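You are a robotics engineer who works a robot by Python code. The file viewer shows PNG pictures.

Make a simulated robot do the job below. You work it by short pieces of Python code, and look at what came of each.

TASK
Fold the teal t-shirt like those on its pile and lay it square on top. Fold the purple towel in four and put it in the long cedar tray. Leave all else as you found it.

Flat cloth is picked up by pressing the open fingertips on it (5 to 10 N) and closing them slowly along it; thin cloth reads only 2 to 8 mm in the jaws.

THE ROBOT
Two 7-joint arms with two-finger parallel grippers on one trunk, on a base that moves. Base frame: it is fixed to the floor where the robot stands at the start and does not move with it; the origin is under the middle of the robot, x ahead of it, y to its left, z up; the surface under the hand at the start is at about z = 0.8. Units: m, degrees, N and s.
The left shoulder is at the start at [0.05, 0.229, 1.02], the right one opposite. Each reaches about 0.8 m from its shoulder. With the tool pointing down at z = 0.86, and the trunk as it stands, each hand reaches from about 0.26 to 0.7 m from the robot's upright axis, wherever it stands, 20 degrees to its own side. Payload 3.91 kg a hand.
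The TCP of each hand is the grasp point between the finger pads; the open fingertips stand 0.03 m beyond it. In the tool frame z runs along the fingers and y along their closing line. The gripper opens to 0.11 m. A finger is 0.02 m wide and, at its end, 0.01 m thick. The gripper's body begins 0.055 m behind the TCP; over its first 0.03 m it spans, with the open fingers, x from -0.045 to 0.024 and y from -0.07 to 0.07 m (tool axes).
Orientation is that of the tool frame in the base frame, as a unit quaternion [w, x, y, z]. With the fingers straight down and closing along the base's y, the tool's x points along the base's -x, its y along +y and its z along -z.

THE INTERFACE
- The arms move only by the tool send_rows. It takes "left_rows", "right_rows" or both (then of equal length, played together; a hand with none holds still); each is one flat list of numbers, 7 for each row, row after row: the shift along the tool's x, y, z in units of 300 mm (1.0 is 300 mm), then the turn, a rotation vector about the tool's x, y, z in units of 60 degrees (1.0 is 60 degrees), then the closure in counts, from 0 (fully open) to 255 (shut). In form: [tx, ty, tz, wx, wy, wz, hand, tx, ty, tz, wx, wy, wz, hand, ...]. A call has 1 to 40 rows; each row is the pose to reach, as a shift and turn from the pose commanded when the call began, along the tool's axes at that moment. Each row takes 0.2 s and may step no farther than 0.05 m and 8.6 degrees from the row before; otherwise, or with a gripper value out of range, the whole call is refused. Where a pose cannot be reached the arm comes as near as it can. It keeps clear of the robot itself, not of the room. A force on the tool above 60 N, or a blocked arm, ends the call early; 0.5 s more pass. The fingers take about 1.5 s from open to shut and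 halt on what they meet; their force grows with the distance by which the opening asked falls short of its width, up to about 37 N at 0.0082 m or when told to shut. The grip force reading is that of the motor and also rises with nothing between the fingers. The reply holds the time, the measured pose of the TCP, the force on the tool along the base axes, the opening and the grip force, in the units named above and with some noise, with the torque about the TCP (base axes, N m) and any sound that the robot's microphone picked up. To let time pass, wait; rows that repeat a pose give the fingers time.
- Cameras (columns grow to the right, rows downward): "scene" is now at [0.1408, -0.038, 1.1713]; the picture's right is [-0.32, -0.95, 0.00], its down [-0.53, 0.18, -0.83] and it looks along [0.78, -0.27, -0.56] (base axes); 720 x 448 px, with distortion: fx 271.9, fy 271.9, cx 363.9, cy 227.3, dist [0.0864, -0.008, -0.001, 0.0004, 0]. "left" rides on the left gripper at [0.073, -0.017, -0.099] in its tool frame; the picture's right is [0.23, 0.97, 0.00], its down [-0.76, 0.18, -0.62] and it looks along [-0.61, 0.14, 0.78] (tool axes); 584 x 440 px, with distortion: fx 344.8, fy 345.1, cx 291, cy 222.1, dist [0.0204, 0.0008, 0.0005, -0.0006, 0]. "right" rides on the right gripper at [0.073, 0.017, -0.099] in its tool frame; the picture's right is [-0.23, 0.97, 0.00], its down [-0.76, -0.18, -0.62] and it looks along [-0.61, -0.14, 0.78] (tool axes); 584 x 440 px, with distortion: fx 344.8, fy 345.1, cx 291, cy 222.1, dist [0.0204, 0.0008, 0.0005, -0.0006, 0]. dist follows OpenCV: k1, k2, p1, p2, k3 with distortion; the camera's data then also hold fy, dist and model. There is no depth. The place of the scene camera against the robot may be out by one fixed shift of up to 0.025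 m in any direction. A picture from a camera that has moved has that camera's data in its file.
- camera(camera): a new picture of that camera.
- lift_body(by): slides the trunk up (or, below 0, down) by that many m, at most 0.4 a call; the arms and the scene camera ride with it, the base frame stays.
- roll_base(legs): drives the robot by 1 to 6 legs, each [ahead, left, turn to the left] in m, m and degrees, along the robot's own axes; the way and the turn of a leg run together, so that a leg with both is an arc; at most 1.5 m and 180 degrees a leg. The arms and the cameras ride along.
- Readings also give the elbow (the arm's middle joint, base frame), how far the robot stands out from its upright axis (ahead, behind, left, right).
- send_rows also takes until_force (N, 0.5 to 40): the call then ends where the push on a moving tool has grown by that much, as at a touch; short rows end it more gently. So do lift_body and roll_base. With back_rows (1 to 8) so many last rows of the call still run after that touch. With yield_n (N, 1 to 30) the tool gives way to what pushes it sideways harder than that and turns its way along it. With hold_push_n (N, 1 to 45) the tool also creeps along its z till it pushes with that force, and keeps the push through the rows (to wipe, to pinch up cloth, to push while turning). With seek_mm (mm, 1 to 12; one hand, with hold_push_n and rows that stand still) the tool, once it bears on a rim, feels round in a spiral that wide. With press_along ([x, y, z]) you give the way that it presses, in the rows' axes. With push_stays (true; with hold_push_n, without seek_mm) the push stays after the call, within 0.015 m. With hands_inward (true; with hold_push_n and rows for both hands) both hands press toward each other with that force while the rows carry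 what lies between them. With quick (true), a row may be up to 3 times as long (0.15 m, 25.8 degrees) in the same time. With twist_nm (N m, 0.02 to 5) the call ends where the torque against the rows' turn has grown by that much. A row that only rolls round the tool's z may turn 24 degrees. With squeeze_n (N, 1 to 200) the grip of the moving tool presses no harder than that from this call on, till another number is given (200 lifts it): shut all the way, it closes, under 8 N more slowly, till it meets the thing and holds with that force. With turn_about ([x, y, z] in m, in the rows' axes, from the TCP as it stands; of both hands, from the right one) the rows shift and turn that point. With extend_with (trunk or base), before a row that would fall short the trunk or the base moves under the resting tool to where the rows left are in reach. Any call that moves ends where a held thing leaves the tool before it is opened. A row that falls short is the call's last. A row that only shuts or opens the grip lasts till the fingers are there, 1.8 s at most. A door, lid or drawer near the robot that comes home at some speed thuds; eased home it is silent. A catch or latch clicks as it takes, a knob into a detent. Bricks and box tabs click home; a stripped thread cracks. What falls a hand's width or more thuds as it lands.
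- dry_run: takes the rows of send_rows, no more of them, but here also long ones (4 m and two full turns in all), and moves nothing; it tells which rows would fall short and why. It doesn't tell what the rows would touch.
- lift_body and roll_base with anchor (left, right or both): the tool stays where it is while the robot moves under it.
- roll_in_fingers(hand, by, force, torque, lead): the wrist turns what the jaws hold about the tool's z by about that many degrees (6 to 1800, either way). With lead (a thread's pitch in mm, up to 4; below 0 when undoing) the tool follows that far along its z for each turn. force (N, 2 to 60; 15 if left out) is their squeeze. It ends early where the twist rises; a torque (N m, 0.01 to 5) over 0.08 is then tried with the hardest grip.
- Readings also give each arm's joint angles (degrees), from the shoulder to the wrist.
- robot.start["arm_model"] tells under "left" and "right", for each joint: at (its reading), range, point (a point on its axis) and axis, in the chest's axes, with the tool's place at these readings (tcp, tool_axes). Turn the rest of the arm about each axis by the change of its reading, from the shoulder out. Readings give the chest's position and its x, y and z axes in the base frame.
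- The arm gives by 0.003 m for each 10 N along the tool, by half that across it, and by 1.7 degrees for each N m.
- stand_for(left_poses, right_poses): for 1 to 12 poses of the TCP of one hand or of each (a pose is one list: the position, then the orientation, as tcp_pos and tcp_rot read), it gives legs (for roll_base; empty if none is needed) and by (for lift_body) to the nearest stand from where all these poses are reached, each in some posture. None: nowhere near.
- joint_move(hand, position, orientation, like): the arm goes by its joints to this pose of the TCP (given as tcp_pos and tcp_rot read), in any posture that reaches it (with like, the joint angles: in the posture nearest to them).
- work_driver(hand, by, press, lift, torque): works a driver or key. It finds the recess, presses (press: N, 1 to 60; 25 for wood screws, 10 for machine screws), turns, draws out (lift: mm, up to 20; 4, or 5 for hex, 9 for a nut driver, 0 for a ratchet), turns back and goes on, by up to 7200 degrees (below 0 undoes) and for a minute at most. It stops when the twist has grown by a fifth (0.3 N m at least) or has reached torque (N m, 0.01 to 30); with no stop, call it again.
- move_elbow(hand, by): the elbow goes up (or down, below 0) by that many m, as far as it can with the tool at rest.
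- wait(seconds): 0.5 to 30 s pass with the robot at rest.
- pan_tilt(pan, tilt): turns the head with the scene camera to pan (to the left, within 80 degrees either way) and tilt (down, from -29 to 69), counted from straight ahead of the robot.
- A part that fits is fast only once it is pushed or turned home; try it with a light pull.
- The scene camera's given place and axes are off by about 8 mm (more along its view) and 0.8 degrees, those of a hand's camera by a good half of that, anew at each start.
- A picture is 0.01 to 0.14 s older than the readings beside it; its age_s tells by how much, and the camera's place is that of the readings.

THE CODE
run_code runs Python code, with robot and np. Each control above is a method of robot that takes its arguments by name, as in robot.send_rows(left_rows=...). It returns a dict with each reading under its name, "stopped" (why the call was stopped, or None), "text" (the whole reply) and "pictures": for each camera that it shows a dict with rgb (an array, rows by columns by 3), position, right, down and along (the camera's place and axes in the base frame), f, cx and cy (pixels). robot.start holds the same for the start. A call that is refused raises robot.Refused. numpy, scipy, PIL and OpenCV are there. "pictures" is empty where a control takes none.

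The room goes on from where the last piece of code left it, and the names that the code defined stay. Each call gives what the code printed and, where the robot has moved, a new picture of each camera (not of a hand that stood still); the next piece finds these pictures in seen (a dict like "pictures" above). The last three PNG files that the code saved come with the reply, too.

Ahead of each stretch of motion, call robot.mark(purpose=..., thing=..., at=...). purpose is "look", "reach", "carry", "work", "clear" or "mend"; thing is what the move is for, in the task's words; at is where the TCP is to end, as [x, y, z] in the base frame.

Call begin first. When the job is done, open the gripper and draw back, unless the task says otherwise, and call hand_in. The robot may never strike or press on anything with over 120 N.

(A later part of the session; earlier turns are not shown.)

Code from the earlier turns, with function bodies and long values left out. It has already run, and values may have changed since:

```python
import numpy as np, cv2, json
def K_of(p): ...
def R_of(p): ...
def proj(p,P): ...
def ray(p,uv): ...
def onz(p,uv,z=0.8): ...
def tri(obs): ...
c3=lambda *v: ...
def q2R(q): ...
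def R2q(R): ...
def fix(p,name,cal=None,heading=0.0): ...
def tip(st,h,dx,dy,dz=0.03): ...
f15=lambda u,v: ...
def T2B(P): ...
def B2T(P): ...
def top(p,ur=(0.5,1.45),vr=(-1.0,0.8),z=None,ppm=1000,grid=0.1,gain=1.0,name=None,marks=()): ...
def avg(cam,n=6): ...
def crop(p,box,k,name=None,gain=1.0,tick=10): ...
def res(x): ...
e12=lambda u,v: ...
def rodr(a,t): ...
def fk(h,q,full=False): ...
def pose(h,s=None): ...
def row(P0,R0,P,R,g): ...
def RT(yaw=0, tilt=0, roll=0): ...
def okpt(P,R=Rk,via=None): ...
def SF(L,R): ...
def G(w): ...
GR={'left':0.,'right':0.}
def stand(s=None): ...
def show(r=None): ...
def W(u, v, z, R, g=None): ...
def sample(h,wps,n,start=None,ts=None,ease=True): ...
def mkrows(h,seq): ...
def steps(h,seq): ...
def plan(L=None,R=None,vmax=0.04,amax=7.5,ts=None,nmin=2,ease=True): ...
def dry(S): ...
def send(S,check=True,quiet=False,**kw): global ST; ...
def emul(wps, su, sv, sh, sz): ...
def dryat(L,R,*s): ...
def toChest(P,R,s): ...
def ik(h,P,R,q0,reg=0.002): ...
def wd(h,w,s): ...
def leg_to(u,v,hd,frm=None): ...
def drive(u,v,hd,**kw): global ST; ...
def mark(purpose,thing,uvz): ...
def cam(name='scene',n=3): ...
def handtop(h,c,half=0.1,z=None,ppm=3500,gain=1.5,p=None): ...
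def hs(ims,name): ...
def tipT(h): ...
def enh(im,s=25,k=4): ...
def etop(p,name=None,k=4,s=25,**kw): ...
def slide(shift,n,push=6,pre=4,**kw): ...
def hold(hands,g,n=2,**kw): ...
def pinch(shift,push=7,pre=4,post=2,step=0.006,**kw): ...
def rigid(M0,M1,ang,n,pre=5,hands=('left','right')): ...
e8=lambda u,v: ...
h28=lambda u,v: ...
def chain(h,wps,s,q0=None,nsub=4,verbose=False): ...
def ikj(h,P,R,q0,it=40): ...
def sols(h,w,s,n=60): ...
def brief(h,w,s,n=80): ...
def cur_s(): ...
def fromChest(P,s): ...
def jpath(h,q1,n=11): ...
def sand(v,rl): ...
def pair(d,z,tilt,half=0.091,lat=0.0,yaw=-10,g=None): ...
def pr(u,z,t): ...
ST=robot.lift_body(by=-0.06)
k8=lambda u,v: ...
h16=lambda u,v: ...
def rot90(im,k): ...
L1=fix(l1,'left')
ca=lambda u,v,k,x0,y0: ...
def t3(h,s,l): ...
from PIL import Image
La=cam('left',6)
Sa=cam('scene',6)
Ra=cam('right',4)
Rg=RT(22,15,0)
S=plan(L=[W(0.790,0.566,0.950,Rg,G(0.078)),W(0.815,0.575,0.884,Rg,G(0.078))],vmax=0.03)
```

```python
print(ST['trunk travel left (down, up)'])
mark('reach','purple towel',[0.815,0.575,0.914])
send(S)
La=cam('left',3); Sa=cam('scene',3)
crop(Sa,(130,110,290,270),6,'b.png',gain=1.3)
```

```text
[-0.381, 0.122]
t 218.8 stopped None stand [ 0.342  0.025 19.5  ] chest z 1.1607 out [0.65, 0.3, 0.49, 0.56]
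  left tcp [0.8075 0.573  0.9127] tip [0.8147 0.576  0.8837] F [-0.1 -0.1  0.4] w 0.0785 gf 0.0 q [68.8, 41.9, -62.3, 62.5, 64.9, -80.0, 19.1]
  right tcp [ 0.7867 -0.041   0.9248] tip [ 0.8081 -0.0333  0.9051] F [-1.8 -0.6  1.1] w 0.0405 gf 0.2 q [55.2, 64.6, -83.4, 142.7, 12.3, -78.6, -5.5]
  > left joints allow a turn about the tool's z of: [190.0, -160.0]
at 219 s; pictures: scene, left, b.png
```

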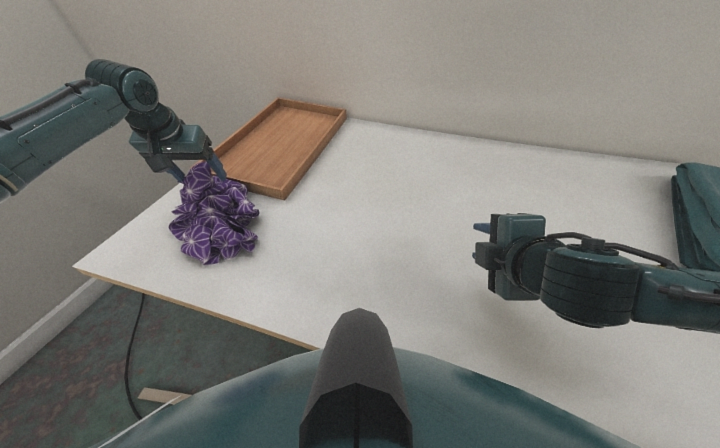

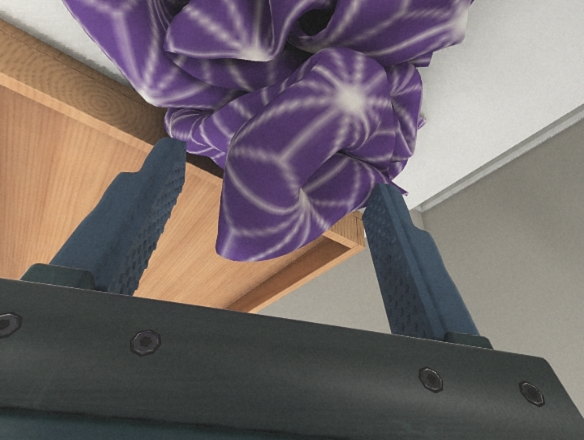

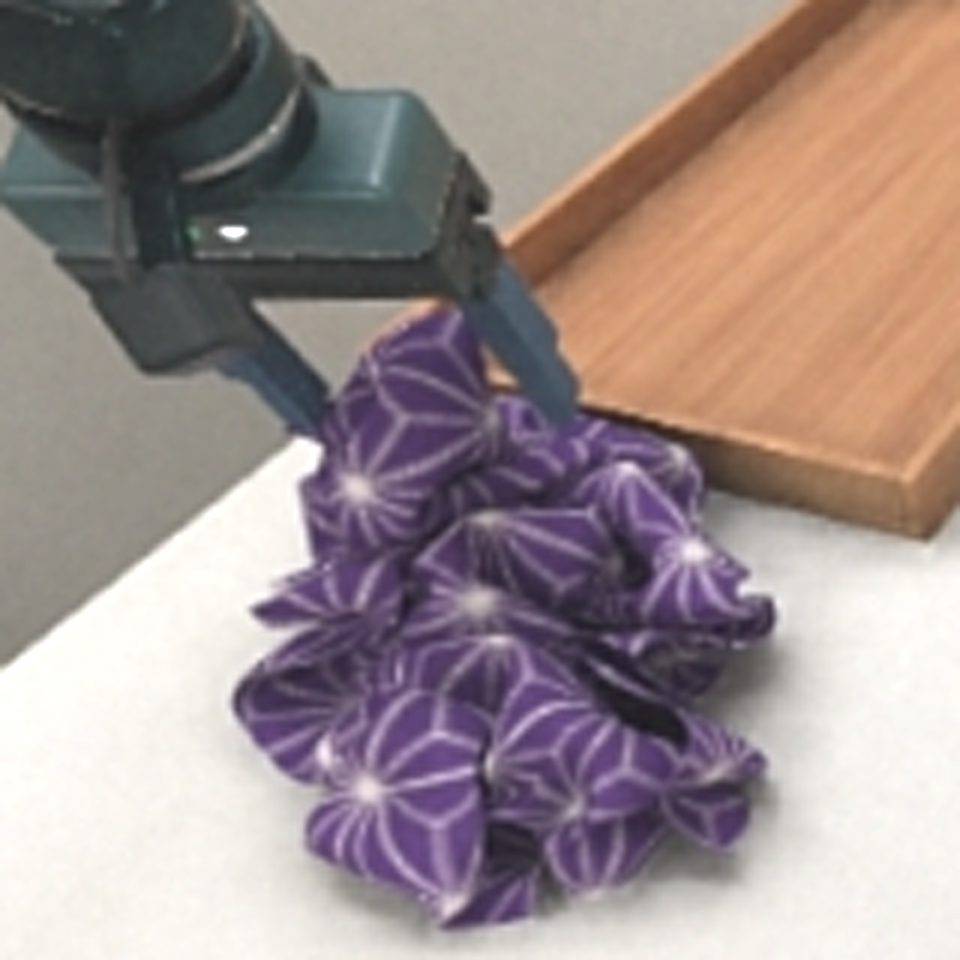

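```python
hold(['left'],255,1,squeeze_n=34)
La=cam('left',2)
L_=[W(0.800,0.540,1.00,RT(20,25,0),255),W(0.83,0.42,1.25,RT(15,60,0),255),W(0.885,0.32,1.55,RT(10,88,0),255)]
S=plan(L=L_,vmax=0.045)
print(len(S['left']),dry(S))
for w in L_: print(wd('left',w,cur_s()))
```

```text
t 220.8 stopped None stand [ 0.342  0.025 19.5  ] chest z 1.1607 out [0.65, 0.3, 0.49, 0.56]
  left tcp [0.8076 0.5728 0.9128] tip [0.8147 0.5758 0.8838] F [-0.  -0.2  0.4] w 0.0027 gf 36.7 q [68.8, 41.9, -62.3, 62.5, 64.9, -79.9, 19.1]
  right tcp [ 0.7867 -0.041   0.9248] tip [ 0.8081 -0.0333  0.9051] F [-1.7 -0.6  1.2] w 0.0405 gf 0.1 q [55.2, 64.6, -83.4, 142.7, 12.3, -78.6, -5.5]
  > left joints allow a turn about the tool's z of: [190.0, -160.0]
25 every row is in reach
0.474
0.405
0.534
at 221 s; pictures: scene, left
```

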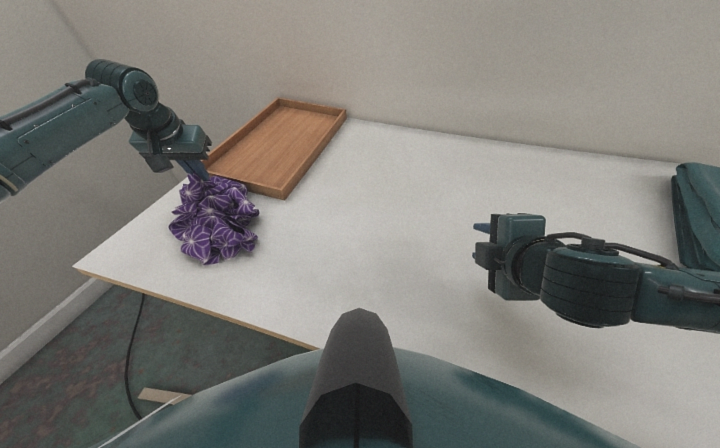

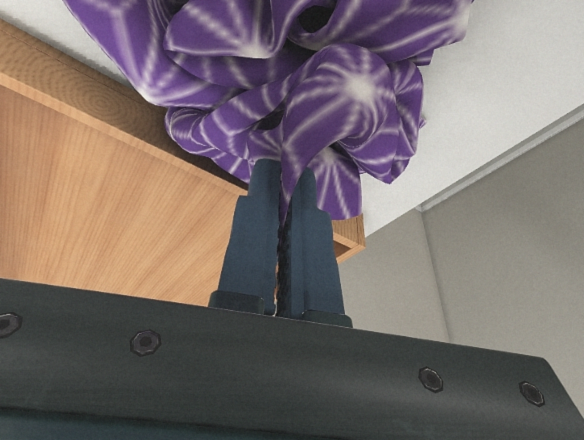

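```python
L_=[W(0.795,0.545,1.00,RT(20,25,0),255),W(0.805,0.43,1.25,RT(15,58,0),255),W(0.875,0.315,1.55,RT(10,88,0),255)]
S=plan(L=L_,vmax=0.045)
mark('work','purple towel',[0.845,0.31,1.55])
send(S)
```

```text
t 226.2 stopped None stand [ 0.342  0.025 19.5  ] chest z 1.1612 out [0.6, 0.3, 0.38, 0.56]
  left tcp [0.845  0.31   1.5519] tip [0.8746 0.3152 1.5508] F [-0.9 -0.2  0.2] w 0.0027 gf 37.3 q [119.5, 16.1, -51.2, 68.3, 42.3, -74.6, 34.8]
  right tcp [ 0.7868 -0.0409  0.9247] tip [ 0.8081 -0.0332  0.905 ] F [-1.7 -0.7  1.1] w 0.0405 gf 0.1 q [55.1, 64.5, -83.4, 142.7, 12.2, -78.5, -5.4]
  > left joints allow a turn about the tool's z of: [220.0, -180.0]
at 227 s; pictures: scene, left
```

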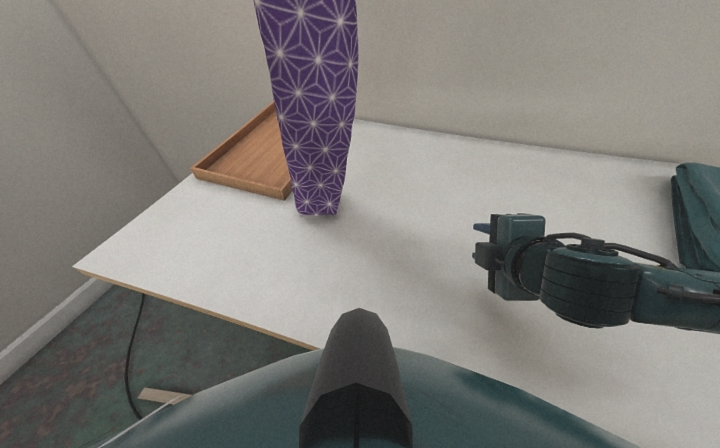

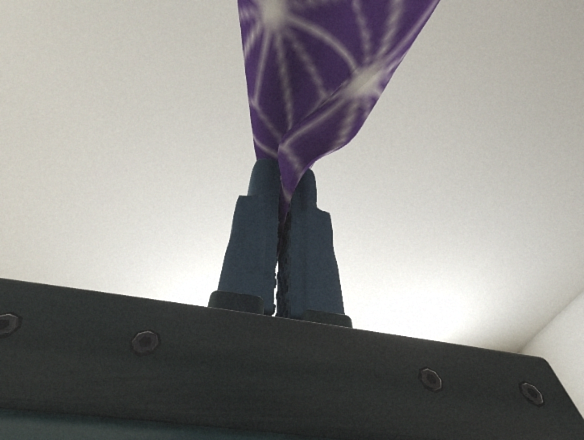

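```python
mark('look','purple towel',[0.845,0.31,1.55])
ST=robot.pan_tilt(pan=0,tilt=14)
Sa=cam('scene',4); Ra=cam('right',3)
crop(Sa,(200,40,460,440),3,'b.png',gain=1.4)
Image.fromarray(Ra['rgb'].astype(np.uint8)).save('r.png')
print(B2T(Sa['position']))
```

```text
[0.4777303 0.0695186 1.3564073]
at 230 s; pictures: scene, b.png, r.png
```

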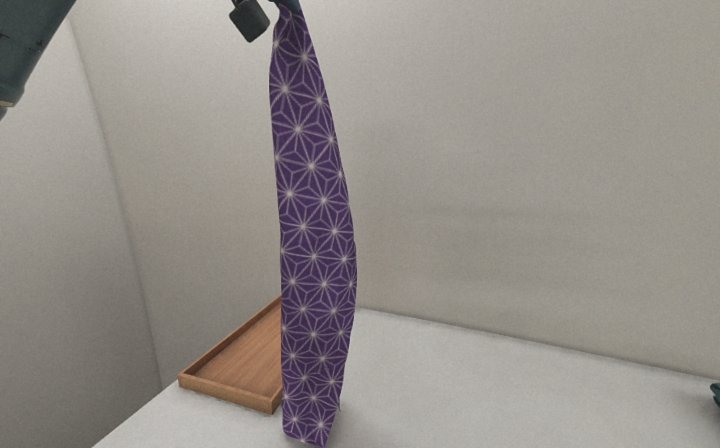

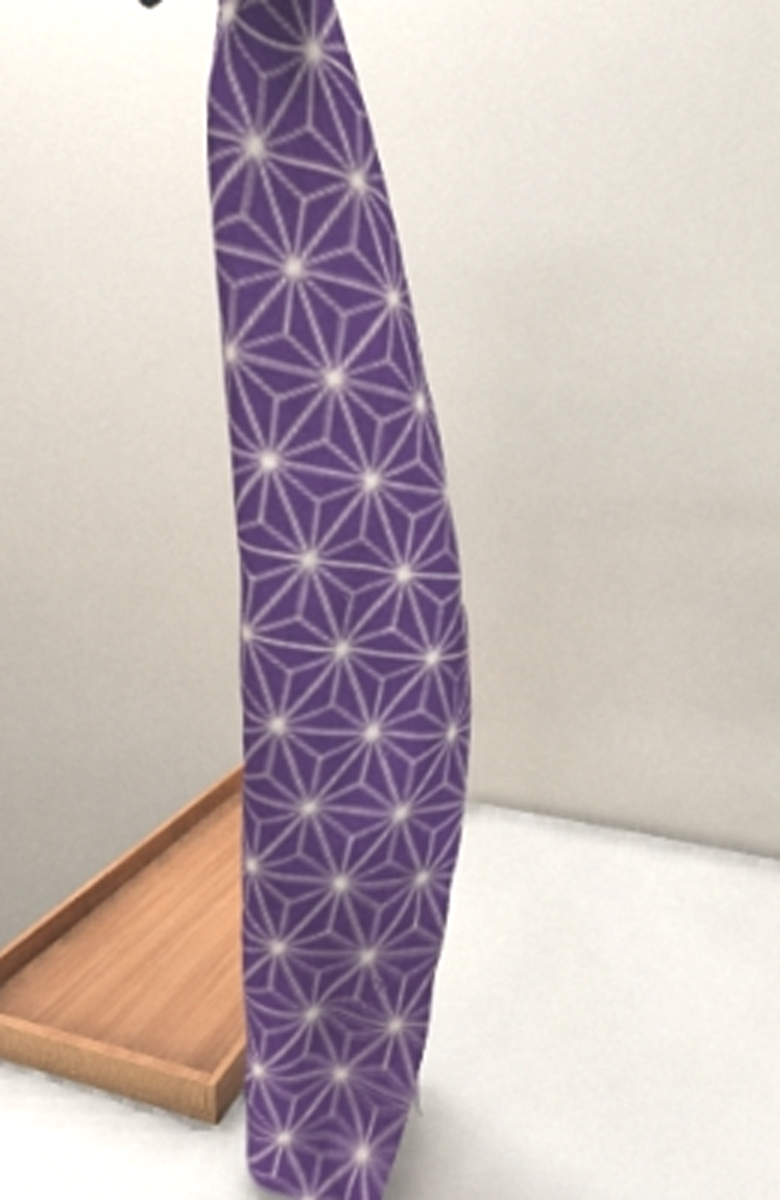

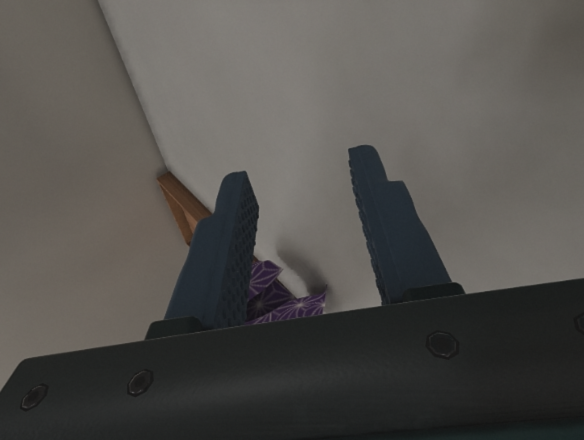

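```python
show()
s=(0.15,0.03,0,1.24)
for yaw in (-60,-80,-100):
    w=W(0.70,0.10,1.62,RT(yaw,88,0),255)
    print(yaw, wd('left',w,s), dryat([w],None,*s))
for yaw,tl,rl in ((50,88,0),(50,88,-90),(60,60,0),(60,88,180),(60,88,-180)):
    w=W(0.66,-0.16,1.30,RT(yaw,tl,rl),G(0.09))
    print(yaw,tl,rl, wd('right',w,s), dryat(None,[w],*s))
crop(Ra,(220,230,360,340),7,'r.png',gain=2.2)
```

```text
t 228.9 stopped None stand [ 0.342  0.025 19.5  ] chest z 1.1612 out [0.6, 0.3, 0.38, 0.56]
  left tcp [0.845  0.3101 1.5514] tip [0.8746 0.3152 1.5503] F [-1.  -0.2  0.1] w 0.0027 gf 37.1 q [119.4, 16.2, -51.2, 68.5, 42.3, -74.7, 34.8]
  right tcp [ 0.7868 -0.041   0.9247] tip [ 0.8082 -0.0333  0.905 ] F [-1.7 -0.6  1.1] w 0.0405 gf 0.1 q [55.1, 64.6, -83.4, 142.7, 12.2, -78.5, -5.4]
-60 0.551 every row is in reach
-80 0.606 every row is in reach
-100 0.666 left hand would fall short: row 1 (row 1: joint 4 at its end (1 is at the shoulder); short by 0.002 m and 22.0 degrees; no clear posture reaches the last pose from here; it does with the base 0.2 m ahead and 0.0 to the left; it does with the tool turned by [-21.0, 2.0, 21.0] degrees about the base axes; with extend_with the robot looks for a place from which the rows are in reach)
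50 88 0 0.351 every row is in reach
50 88 -90 0.351 right hand would fall short: row 1 (row 1: joint 4 at its end (1 is at the shoulder); short by 0.283 m and 57.0 degrees; another posture of the arm reaches the last pose; with extend_with the robot looks for a place from which the rows are in reach)
60 60 0 0.422 every row is in reach
60 88 180 0.387 right hand would fall short: row 1 (row 1: joint 4 at its end (1 is at the shoulder); short by 0.293 m and 118.0 degrees; another posture of the arm reaches the last pose; with extend_with the robot looks for a place from which the rows are in reach)
60 88 -180 0.387 right hand would fall short: row 1 (row 1: joint 4 at its end (1 is at the shoulder); short by 0.293 m and 118.0 degrees; another posture of the arm reaches the last pose; with extend_with the robot looks for a place from which the rows are in reach)
at 230 s; pictures: scene, r.png
```

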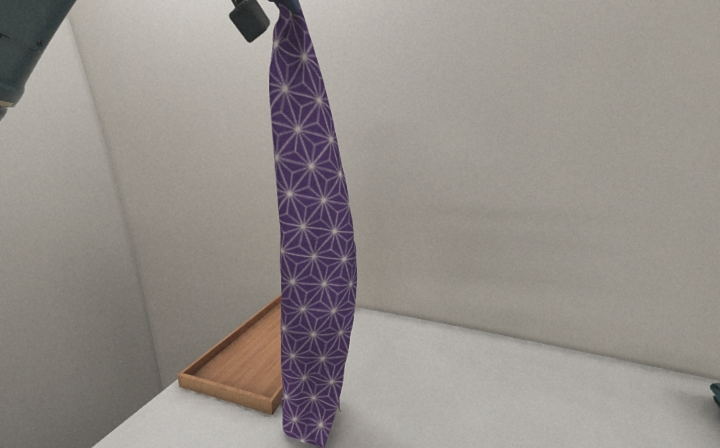

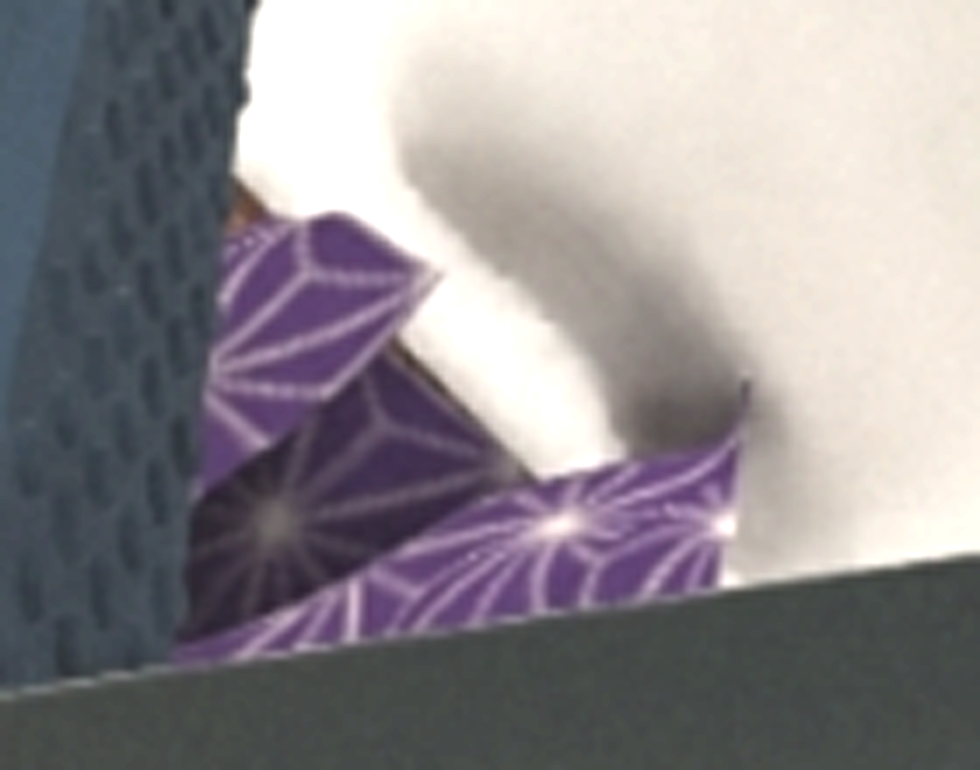

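```python
mark('carry','purple towel',[0.72,0.12,1.63])
ST=robot.lift_body(by=0.08)
drive(0.15,0.03,0)
S=plan(L=[W(0.71,0.09,1.62,RT(-78,88,0),255)],R=[W(0.66,-0.18,1.10,RT(30,70,-45),G(0.06)),W(0.67,-0.17,1.29,RT(62,88,0),G(0.08))],vmax=0.04)
print(len(S['left']))
mark('reach','purple towel',[0.656,-0.196,1.29])
send(S)
```

```text
t 234.3 stopped None stand [ 0.154  0.033 -0.1  ] chest z 1.2411 out [0.6, 0.3, 0.38, 0.56]
  left tcp [0.7235 0.1322 1.6313] tip [0.753  0.1272 1.6302] F [-0.7  0.2  0.1] w 0.0027 gf 37.2 q [119.7, 16.4, -51.9, 68.5, 42.8, -74.3, 35.1]
  right tcp [ 0.552  -0.1798  1.0048] tip [ 0.5746 -0.1796  0.9852] F [-1.8  0.   1.2] w 0.0405 gf 0.1 q [54.7, 64.5, -83.0, 142.6, 12.2, -78.6, -5.6]
21
t 240.0 stopped None stand [ 0.154  0.033 -0.1  ] chest z 1.2406 out [0.6, 0.3, 0.33, 0.59]
  left tcp [0.7034 0.1186 1.6211] tip [0.7097 0.0893 1.62  ] F [-0.2 -0.6  0.1] w 0.0027 gf 37.1 q [118.3, 8.7, -20.4, 25.4, 101.3, -83.9, -37.1]
  right tcp [ 0.6559 -0.1958  1.2911] tip [ 0.67   -0.1693  1.2902] F [-2.7 -1.2 -1.2] w 0.0791 gf 0.1 q [69.8, 73.3, -55.6, 105.2, 151.9, -36.2, -59.6]
  > left joints allow a turn about the tool's z of: [130.0, -210.0]
  > right joints allow a turn about the tool's z of: [240.0, -140.0]
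at 240 s; pictures: scene, right, left
```

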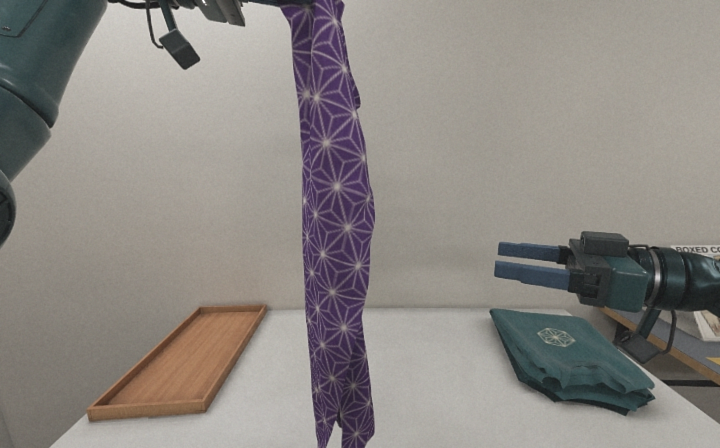

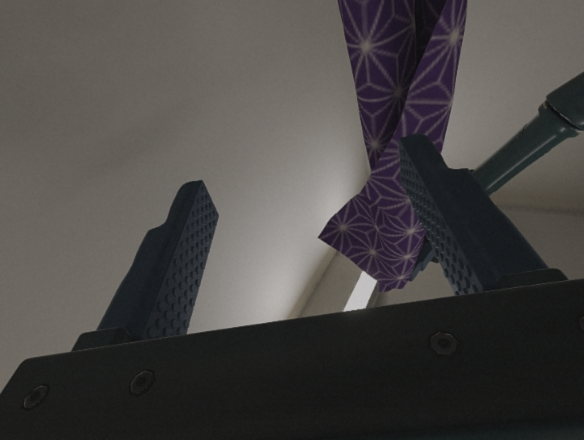

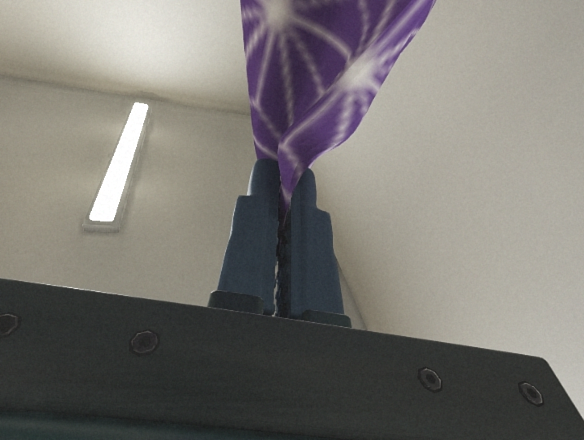

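```python
Sa=cam('scene',5); Ra=cam('right',6)
crop(Sa,(260,0,420,448),3,'b.png',gain=1.5)
crop(Sa,(270,0,400,160),7,'a.png',gain=1.6)
im=np.clip(Ra['rgb'][0:310,290:500].astype(float)*2.6,0,255).astype(np.uint8)
Image.fromarray(im[::-1,::-1]).resize((210*4,310*4),Image.LANCZOS).save('r.png')
```

```text
at 242 s; pictures: b.png, a.png, r.png
```

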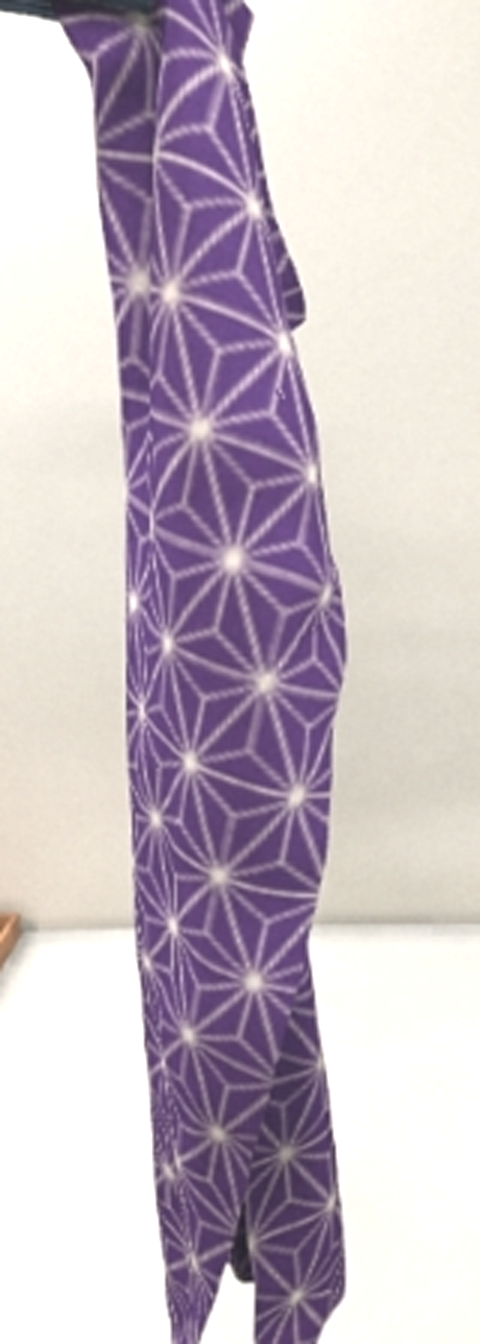

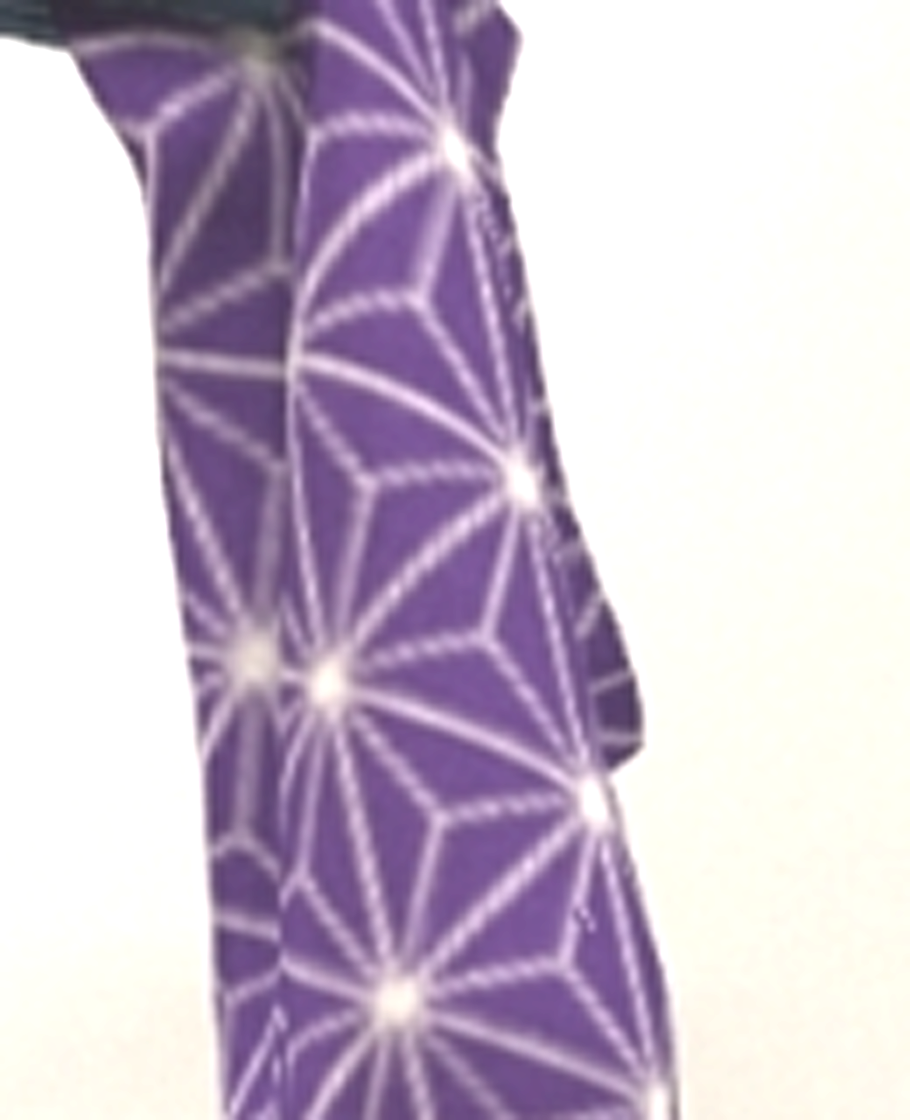

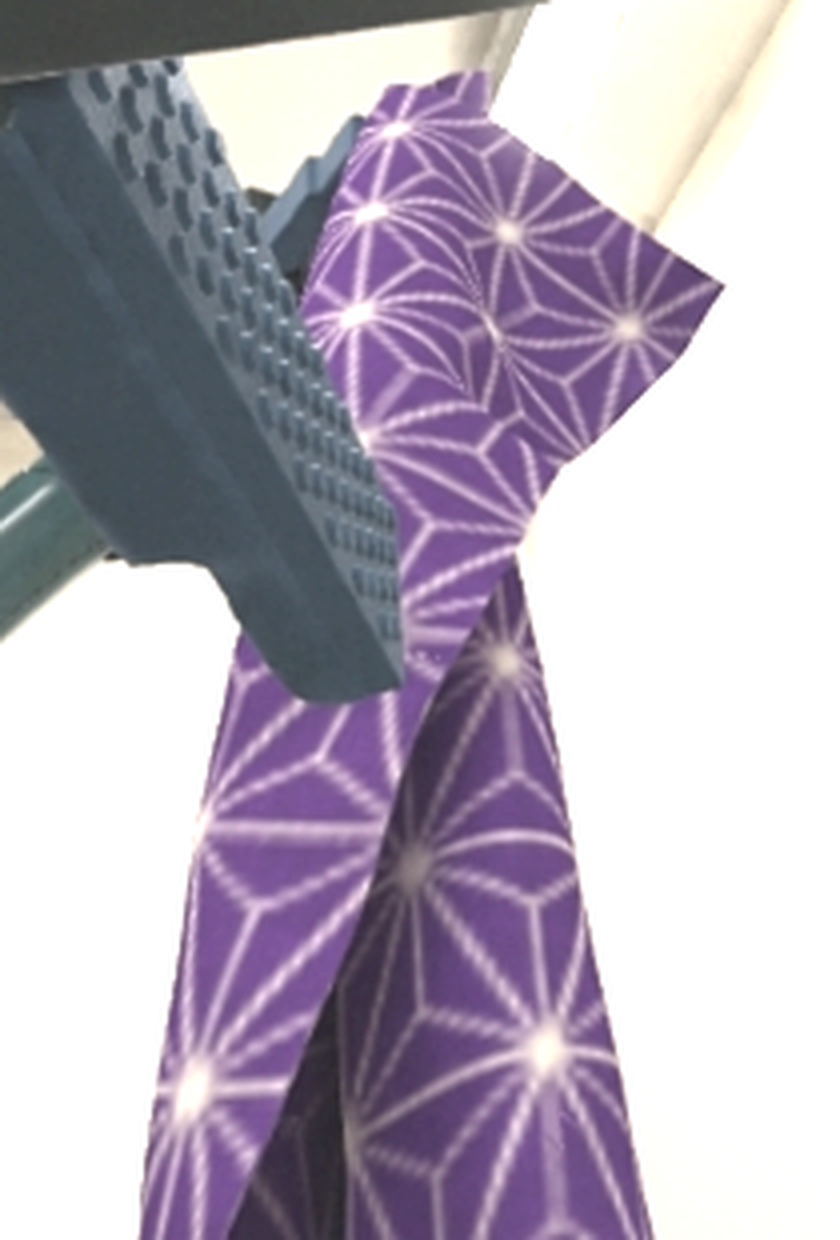

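```python
def rr(x,y): return (499.5-x/4+0.0,309.5-y/4)
def sa(x,y): return (270+x/7-0.5,y/7-0.5)
def T(obs):
    p,e=tri(obs); return np.round(B2T(p),3),e
for nm,c in dict(c1=(640,750),c2=(518,40)).items():
    print(nm,T([(Ra,rr(722,287)),(Sa,sa(*c))]))
for a in [(397,130),(370,212),(358,313),(365,440),(205,828),(195,1085)]:
    for b in [(455,152),(520,482),(594,805),(655,1105)]:
        r_=T([(Ra,rr(*a)),(Sa,sa(*b))])
        if r_[1][0]<0.008: print(a,b,r_)
print(B2T(Ra['position']),B2T(Sa['position']))
```

```text
c1 (array([0.798, 0.026, 1.512]), [0.0023, 0.0023])
c2 (array([0.837, 0.078, 1.624]), [0.043, 0.043])
(397, 130) (455, 152) (array([0.703, 0.057, 1.592]), [0.0023, 0.0023])
(370, 212) (520, 482) (array([0.69 , 0.047, 1.539]), [0.0024, 0.0024])
(358, 313) (594, 805) (array([0.681, 0.035, 1.486]), [0.0024, 0.0024])
(365, 440) (655, 1105) (array([0.679, 0.024, 1.433]), [0.0029, 0.0029])
[ 0.60001224 -0.2727575   1.21764321] [0.29686812 0.02698069 1.43600702]
at 242 s; pictures: none, as the robot has not moved
```

```python
from scipy.optimize import least_squares
from scipy.spatial.transform import Rotation as Rot
a=0.055; h_=a*np.sqrt(3)/2
# flat coords: x along short edge toward P, y along long edge into the cloth ; origin s1
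flat={'s1':(0,0),'s2':(a,0),'s3':(a/2,h_),'s5':(-a/2,h_),'y1':(a/2,-h_/3),'y2':(a/2,h_/3),'y3':(0,2*h_/3)}
pix={'s1':(628,328),'s2':(508,232),'s3':(492,330),'s5':(590,452),'y1':(597,252),'y2':(535,312),'y3':(566,382)}
C1=np.array([0.798,0.026,1.512])
def res(x):
    R_=Rot.from_rotvec(x[:3]).as_matrix(); o=x[3:6]; r=[]
    for k in flat:
        P_=o+R_@np.array([*flat[k],0]); r+=list(np.array(proj(Ra,T2B(P_))).ravel()-np.array(rr(*pix[k])))
    P_=o+R_@np.array([x[6],x[7],0]); r+=list((P_-C1)*300)
    r+=[(x[6]+0.028)*100,(x[7]+0.028)*100]
    return r
es=np.array([-.57,.48,.66]); el=np.array([-.75,0,-.65]); el-=es*(el@es); el/=np.linalg.norm(el); es/=np.linalg.norm(es)
x0=np.r_[Rot.from_matrix(np.c_[es,el,np.cross(es,el)]).as_rotvec(),C1+0.028*(es+el),-.028,-.028]
o=least_squares(res,x0); R_=Rot.from_rotvec(o.x[:3]).as_matrix()
print(np.round(o.fun,1)); print('es',R_[:,0].round(2),'el',R_[:,1].round(2),'n',R_[:,2].round(2),'s1',o.x[3:6].round(3),o.x[6:].round(3))
```

```text
[-1.2 -0.4 -0.5  0.9  6.4 -2.7 -2.7 -0.7 -1.2 -1.9 -0.7  3.5 -0.5  2.2
  0.6  2.7 -0.5  1.5 -0.2]
es [-0.64  0.1   0.76] el [-0.76  0.05 -0.65] n [-0.1  -0.99  0.04] s1 [0.769 0.038 1.501] [-0.013 -0.03 ]
at 242 s; pictures: none, as the robot has not moved
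```

```python
s=cur_s()
for (u,v,z) in ((0.56,0.10,1.52),(0.52,0.10,1.50),(0.52,0.14,1.42)):
  for yaw,tl in ((-110,88),(-125,88),(-125,70),(-140,70),(-150,50)):
    w=W(u,v,z,RT(yaw,tl,0),255)
    S=plan(L=[w])
    print((u,v,z),yaw,tl, wd('left',w,s), dry(S)[:130])
for (u,v,z) in ((0.58,0.0,1.41),(0.55,0.02,1.36)):
  for yaw,tl in ((95,88),(110,88),(120,88),(110,105)):
    w=W(u,v,z,RT(yaw,tl,0),G(0.06))
    S=plan(R=[w])
    print('R',(u,v,z),yaw,tl, wd('right',w,s), dry(S)[:130])
```

```text
(0.56, 0.1, 1.52) -110 88 0.52 every row is in reach
(0.56, 0.1, 1.52) -125 88 0.561 every row is in reach
(0.56, 0.1, 1.52) -125 70 0.592 every row is in reach
(0.56, 0.1, 1.52) -140 70 0.625 left hand would fall short: row 5, 6, 7, 8, 9, 10, 11, 12, 13, 14 (row 5: the arm is stretched; short by 0.005 m and 3.0 degrees; 
(0.56, 0.1, 1.52) -150 50 0.66 left hand would fall short: row 4, 5, 6, 7, 8, 9, 10, 11, 12, 13, 14, 15, 16, 17, 18 (row 4: the arm is stretched; short by 0.004 
(0.52, 0.1, 1.5) -110 88 0.476 every row is in reach
(0.52, 0.1, 1.5) -125 88 0.517 every row is in reach
(0.52, 0.1, 1.5) -125 70 0.548 every row is in reach
(0.52, 0.1, 1.5) -140 70 0.581 left hand would fall short: row 12, 13, 14 (row 12: joint 5, 6 at its end (1 is at the shoulder); short by 0.005 m and 2.0 degrees
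(0.52, 0.1, 1.5) -150 50 0.616 left hand would fall short: row 6, 7, 8, 9, 10, 11, 12, 13, 14, 15, 16, 17, 18 (row 6: the arm is stretched; short by 0.011 m and 
(0.52, 0.14, 1.42) -110 88 0.442 every row is in reach
(0.52, 0.14, 1.42) -125 88 0.484 every row is in reach
(0.52, 0.14, 1.42) -125 70 0.506 every row is in reach
(0.52, 0.14, 1.42) -140 70 0.538 every row is in reach
(0.52, 0.14, 1.42) -150 50 0.564 left hand would fall short: row 11, 12, 13, 14, 15, 16, 17, 18 (row 11: joint 5, 6 at its end (1 is at the shoulder); short by 0.0
R (0.58, 0.0, 1.41) 95 88 0.434 every row is in reach
R (0.58, 0.0, 1.41) 110 88 0.485 every row is in reach
R (0.58, 0.0, 1.41) 120 88 0.518 every row is in reach
R (0.58, 0.0, 1.41) 110 105 0.463 every row is in reach
R (0.55, 0.02, 1.36) 95 88 0.387 every row is in reach
R (0.55, 0.02, 1.36) 110 88 0.441 every row is in reach
R (0.55, 0.02, 1.36) 120 88 0.475 every row is in reach
R (0.55, 0.02, 1.36) 110 105 0.424 every row is in reach
at 242 s; pictures: scene
```

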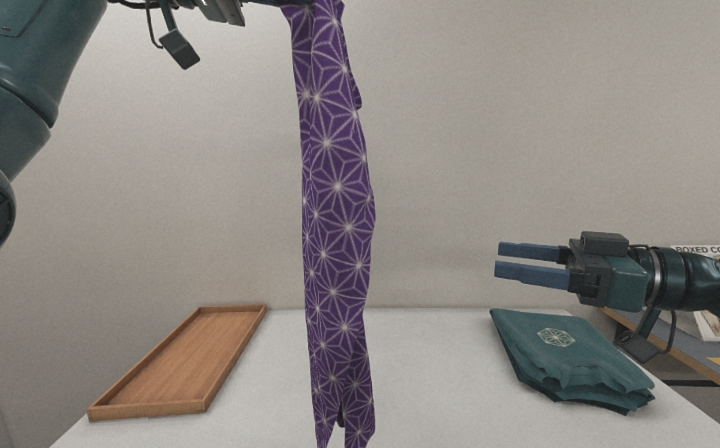

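```python
S=plan(L=[W(0.525,0.12,1.575,RT(-126,88,0),255)],R=[W(0.585,-0.105,1.455,RT(115,88,0),G(0.07))],vmax=0.03,amax=4.5)
print(len(S['left']))
mark('reach','purple towel',[0.598,-0.132,1.455])
send(S)
```

```text
19
t 246.3 stopped None stand [ 0.154  0.033 -0.1  ] chest z 1.2416 out [0.58, 0.3, 0.32, 0.44]
  left tcp [0.543  0.1447 1.5761] tip [0.5253 0.1205 1.575 ] F [ 0.3 -0.6 -0.2] w 0.0027 gf 37.1 q [101.9, 7.3, -6.3, 51.4, 131.8, -107.1, -23.0]
  right tcp [ 0.598  -0.132   1.4565] tip [ 0.5854 -0.1048  1.4554] F [-1.7 -1.1 -3.2] w 0.07 gf 0.2 q [86.6, 30.3, -29.3, 66.0, 147.6, -97.2, -40.2]
  > left joints allow a turn about the tool's z of: [150.0, -210.0]
  > right joints allow a turn about the tool's z of: [220.0, -140.0]
at 247 s; pictures: scene, right, left
```

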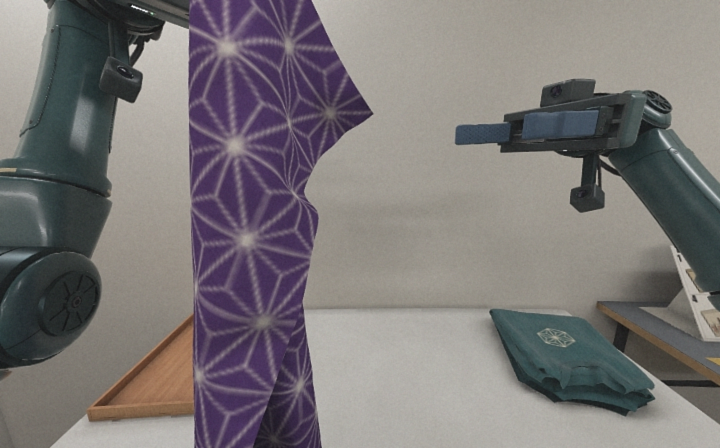

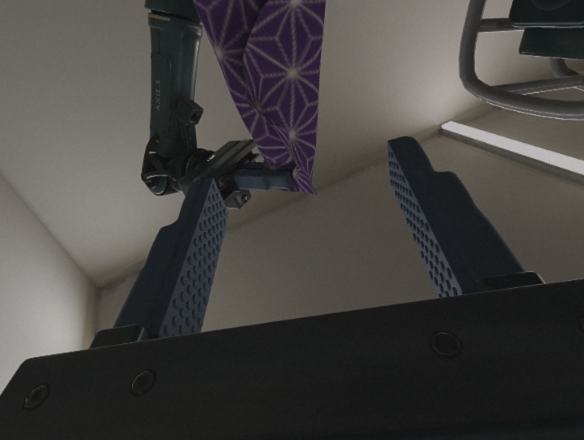

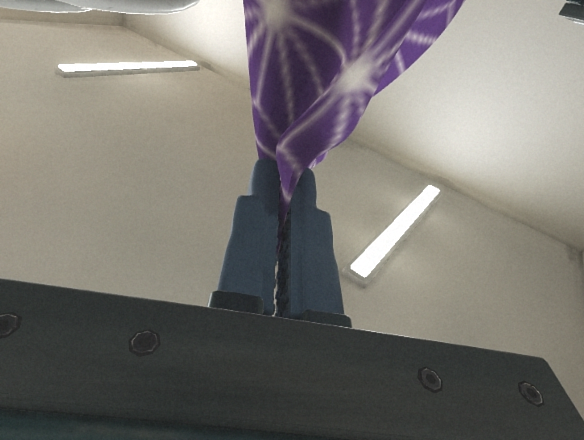

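```python
Sa=cam('scene',3); Ra=cam('right',5)
crop(Ra,(190,0,340,210),5,'r.png',gain=2.4)
crop(Sa,(260,20,400,220),5,'a.png',gain=1.5)
o_=np.array(Sa['position']); 
d_=np.array(onz(Sa,(373,113.5),1.465)); print(d_,B2T(d_))
for z in (1.455,1.46,1.465,1.47,1.475,1.48):
    d_=np.array(onz(Sa,(373,113.5),z)); print(z,np.round(B2T(d_),3),np.round(proj(Ra,d_),1))
```

```text
[[ 0.50213307 -0.12767524  1.465     ]] [[0.51778416 0.01838867 1.465     ]]
1.455 [[0.439 0.021 1.455]] [[400.9  47. ]]
1.46 [[0.478 0.02  1.46 ]] [[359.8  70.7]]
1.465 [[0.518 0.018 1.465]] [[317.   95.4]]
1.47 [[0.557 0.017 1.47 ]] [[272.3 121.1]]
1.475 [[0.597 0.015 1.475]] [[225.2 147.9]]
1.48 [[0.636 0.014 1.48 ]] [[175.6 176.2]]
at 248 s; pictures: r.png, a.png
```

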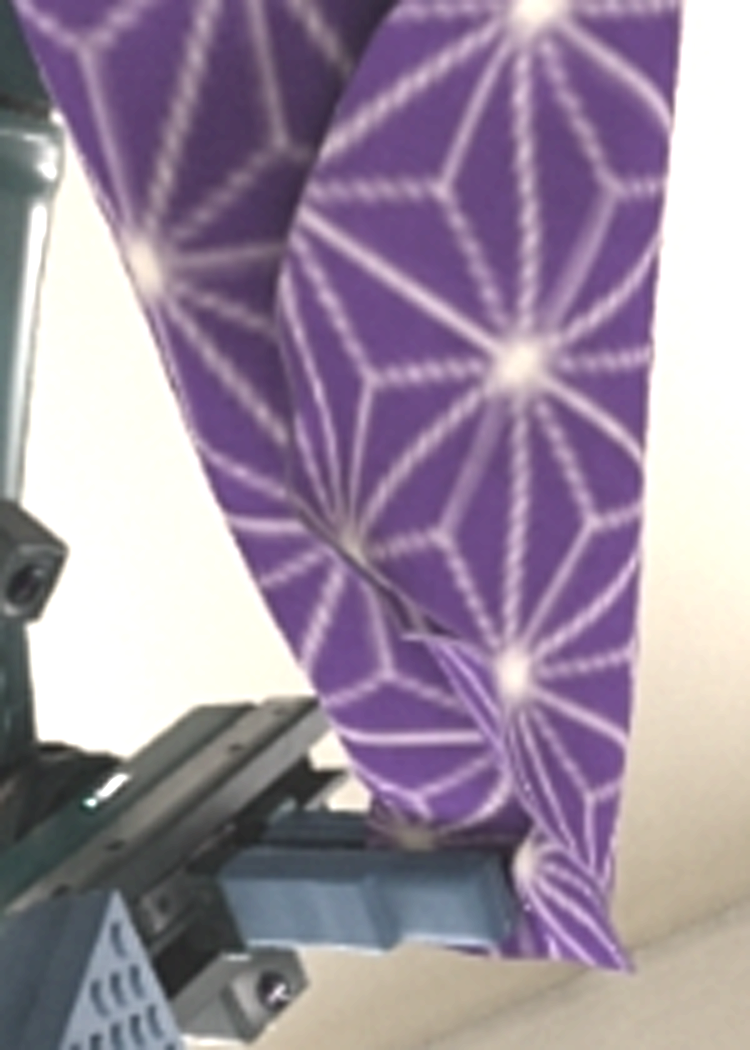

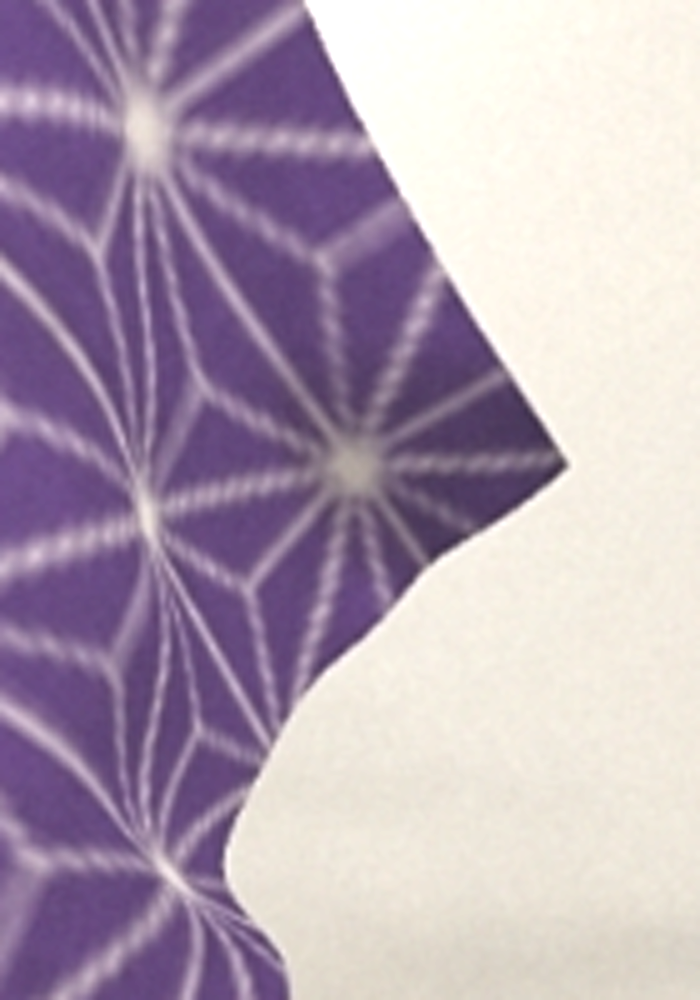

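```python
print(T([(Ra,(270.1,126.7)),(Sa,(373.2,112.5))]))
S=plan(R=[W(0.575,-0.018,1.468,RT(118,88,0),G(0.056)),W(0.542,0.046,1.469,RT(118,88,0),G(0.05))],vmax=0.025)
mark('reach','purple towel',[0.556,0.02,1.469])
send(S,quiet=True)
Rb=cam('right',2); Image.fromarray(np.clip(Rb['rgb']*2.0,0,255).astype(np.uint8)).save('r.png')
hold(['right'],255,1,squeeze_n=35)
```

```text
(array([0.56 , 0.016, 1.472]), [0.0009, 0.0009])
t 251.9 stopped None stand [ 0.154  0.033 -0.1  ] chest z 1.241 out [0.56, 0.3, 0.32, 0.37]
  left tcp [0.5431 0.1447 1.5761] tip [0.5255 0.1205 1.5751] F [ 0.1 -0.7 -0.2] w 0.0027 gf 37.5 q [102.1, 7.2, -6.3, 51.2, 131.8, -107.2, -23.1]
  right tcp [0.5553 0.0192 1.4691] tip [0.5412 0.0457 1.4681] F [-1.5 -1.2 -3.5] w 0.0019 gf 37.5 q [86.2, 15.5, -31.5, 77.3, 138.6, -80.4, -34.6]
  > right joints allow a turn about the tool's z of: [220.0, -150.0]
at 252 s; pictures: scene, right, r.png
```

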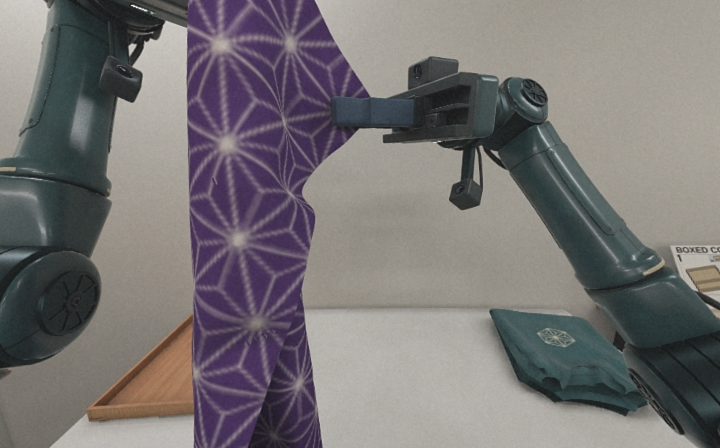

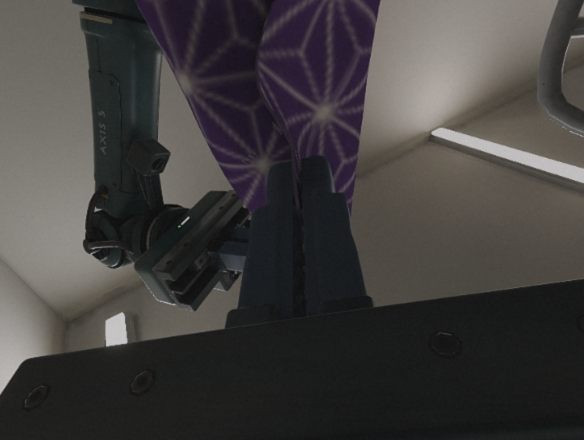

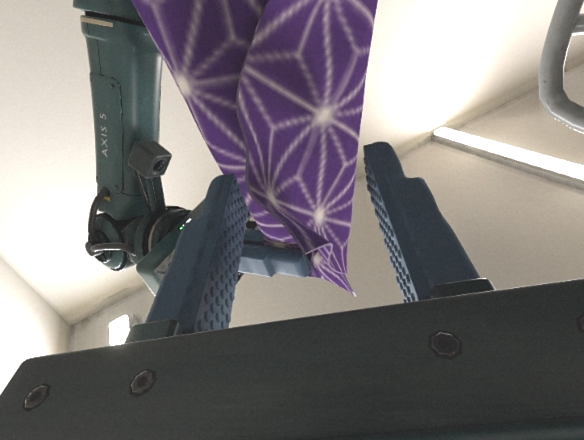

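```python
Lw=[W(0.530,0.127,1.577,RT(-126,88,0),G(0.035)),W(0.57,0.205,1.56,RT(-115,88,0),G(0.05)),W(0.60,0.25,1.28,RT(-70,88,0),G(0.07)),W(0.60,0.19,0.98,RT(-45,84,0),G(0.07))]
Rw=[W(0.545,0.040,1.50,RT(116,88,0),255),W(0.56,0.02,1.58,RT(100,88,0),255),W(0.65,0.0,1.655,RT(45,90,0),255),W(0.72,0.0,1.655,RT(-5,90,0),255)]
S=plan(L=Lw,R=Rw,vmax=0.045,amax=7.5)
print(len(S['left']),dry(S))
for i in range(0,len(S['left']),2):
    print(i,np.round(B2T(S['left'][i][0]),3),round(float(S['left'][i][2])),np.round(B2T(S['right'][i][0]),3))
```

```text
30 every row is in reach
0 [0.548 0.152 1.578] 173 [0.556 0.017 1.479]
2 [0.559 0.172 1.577] 165 [0.558 0.013 1.501]
4 [0.572 0.202 1.572] 155 [0.56  0.006 1.53 ]
6 [0.582 0.231 1.562] 140 [ 0.564 -0.005  1.567]
8 [0.585 0.245 1.538] 132 [ 0.567 -0.013  1.592]
10 [0.587 0.259 1.486] 122 [ 0.577 -0.019  1.615]
12 [0.589 0.271 1.409] 111 [ 0.592 -0.023  1.635]
14 [0.59  0.277 1.322] 99 [ 0.612 -0.024  1.65 ]
16 [0.59  0.277 1.247] 93 [ 0.629 -0.021  1.655]
18 [0.588 0.27  1.181] 93 [ 0.643 -0.017  1.655]
20 [0.587 0.259 1.123] 93 [ 0.657 -0.012  1.655]
22 [0.584 0.245 1.075] 93 [ 0.668 -0.008  1.655]
24 [0.582 0.233 1.039] 93 [ 0.677 -0.004  1.655]
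26 [0.581 0.223 1.012] 93 [ 6.830e-01 -1.000e-03  1.655e+00]
28 [0.58  0.215 0.992] 93 [6.880e-01 1.000e-03 1.655e+00]
at 252 s; pictures: scene
```

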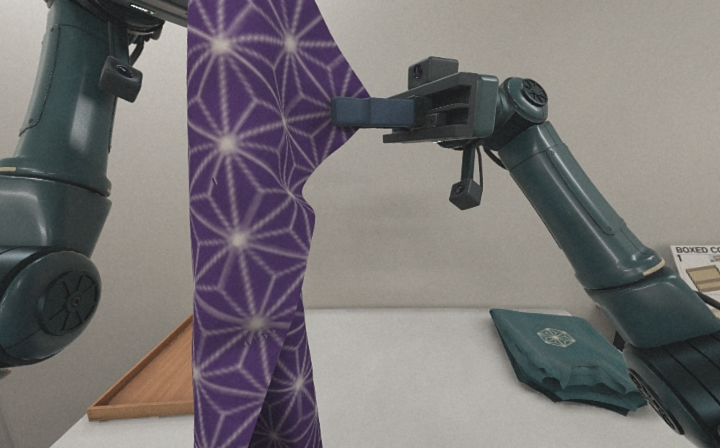

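```python
pl=pose('left'); pr=pose('right')
S['left']=[(pl[0],pl[1],G(0.03))]+list(S['left']); S['right']=[(pr[0],pr[1],255)]+list(S['right'])
mark('work','purple towel',[0.69,0.0,1.655])
send(S)
ST=robot.pan_tilt(pan=0,tilt=32)
Sa=cam('scene',3); La=cam('left',3)
crop(Sa,(260,100,460,400),4,'a.png',gain=1.5)
```

```text
t 259.4 stopped None stand [ 0.154  0.033 -0.1  ] chest z 1.2411 out [0.57, 0.3, 0.37, 0.3]
  left tcp [0.5762 0.2108 0.9827] tip [0.5972 0.1896 0.9795] F [-0.4 -0.2  0.7] w 0.0699 gf 0.0 q [-12.5, 4.5, 13.9, 118.0, 79.8, -59.6, -66.3]
  right tcp [0.6912 0.0036 1.6547] tip [7.2110e-01 1.1000e-03 1.6546e+00] F [-3.3 -0.1  0.6] w 0.0019 gf 37.4 q [141.0, 4.8, -83.6, 57.2, 52.3, -76.1, 56.4]
  > left joints allow a turn about the tool's z of: [100.0, -80.0]
  > right joints allow a turn about the tool's z of: [150.0, -230.0]
at 263 s; pictures: scene, right, left, a.png
```

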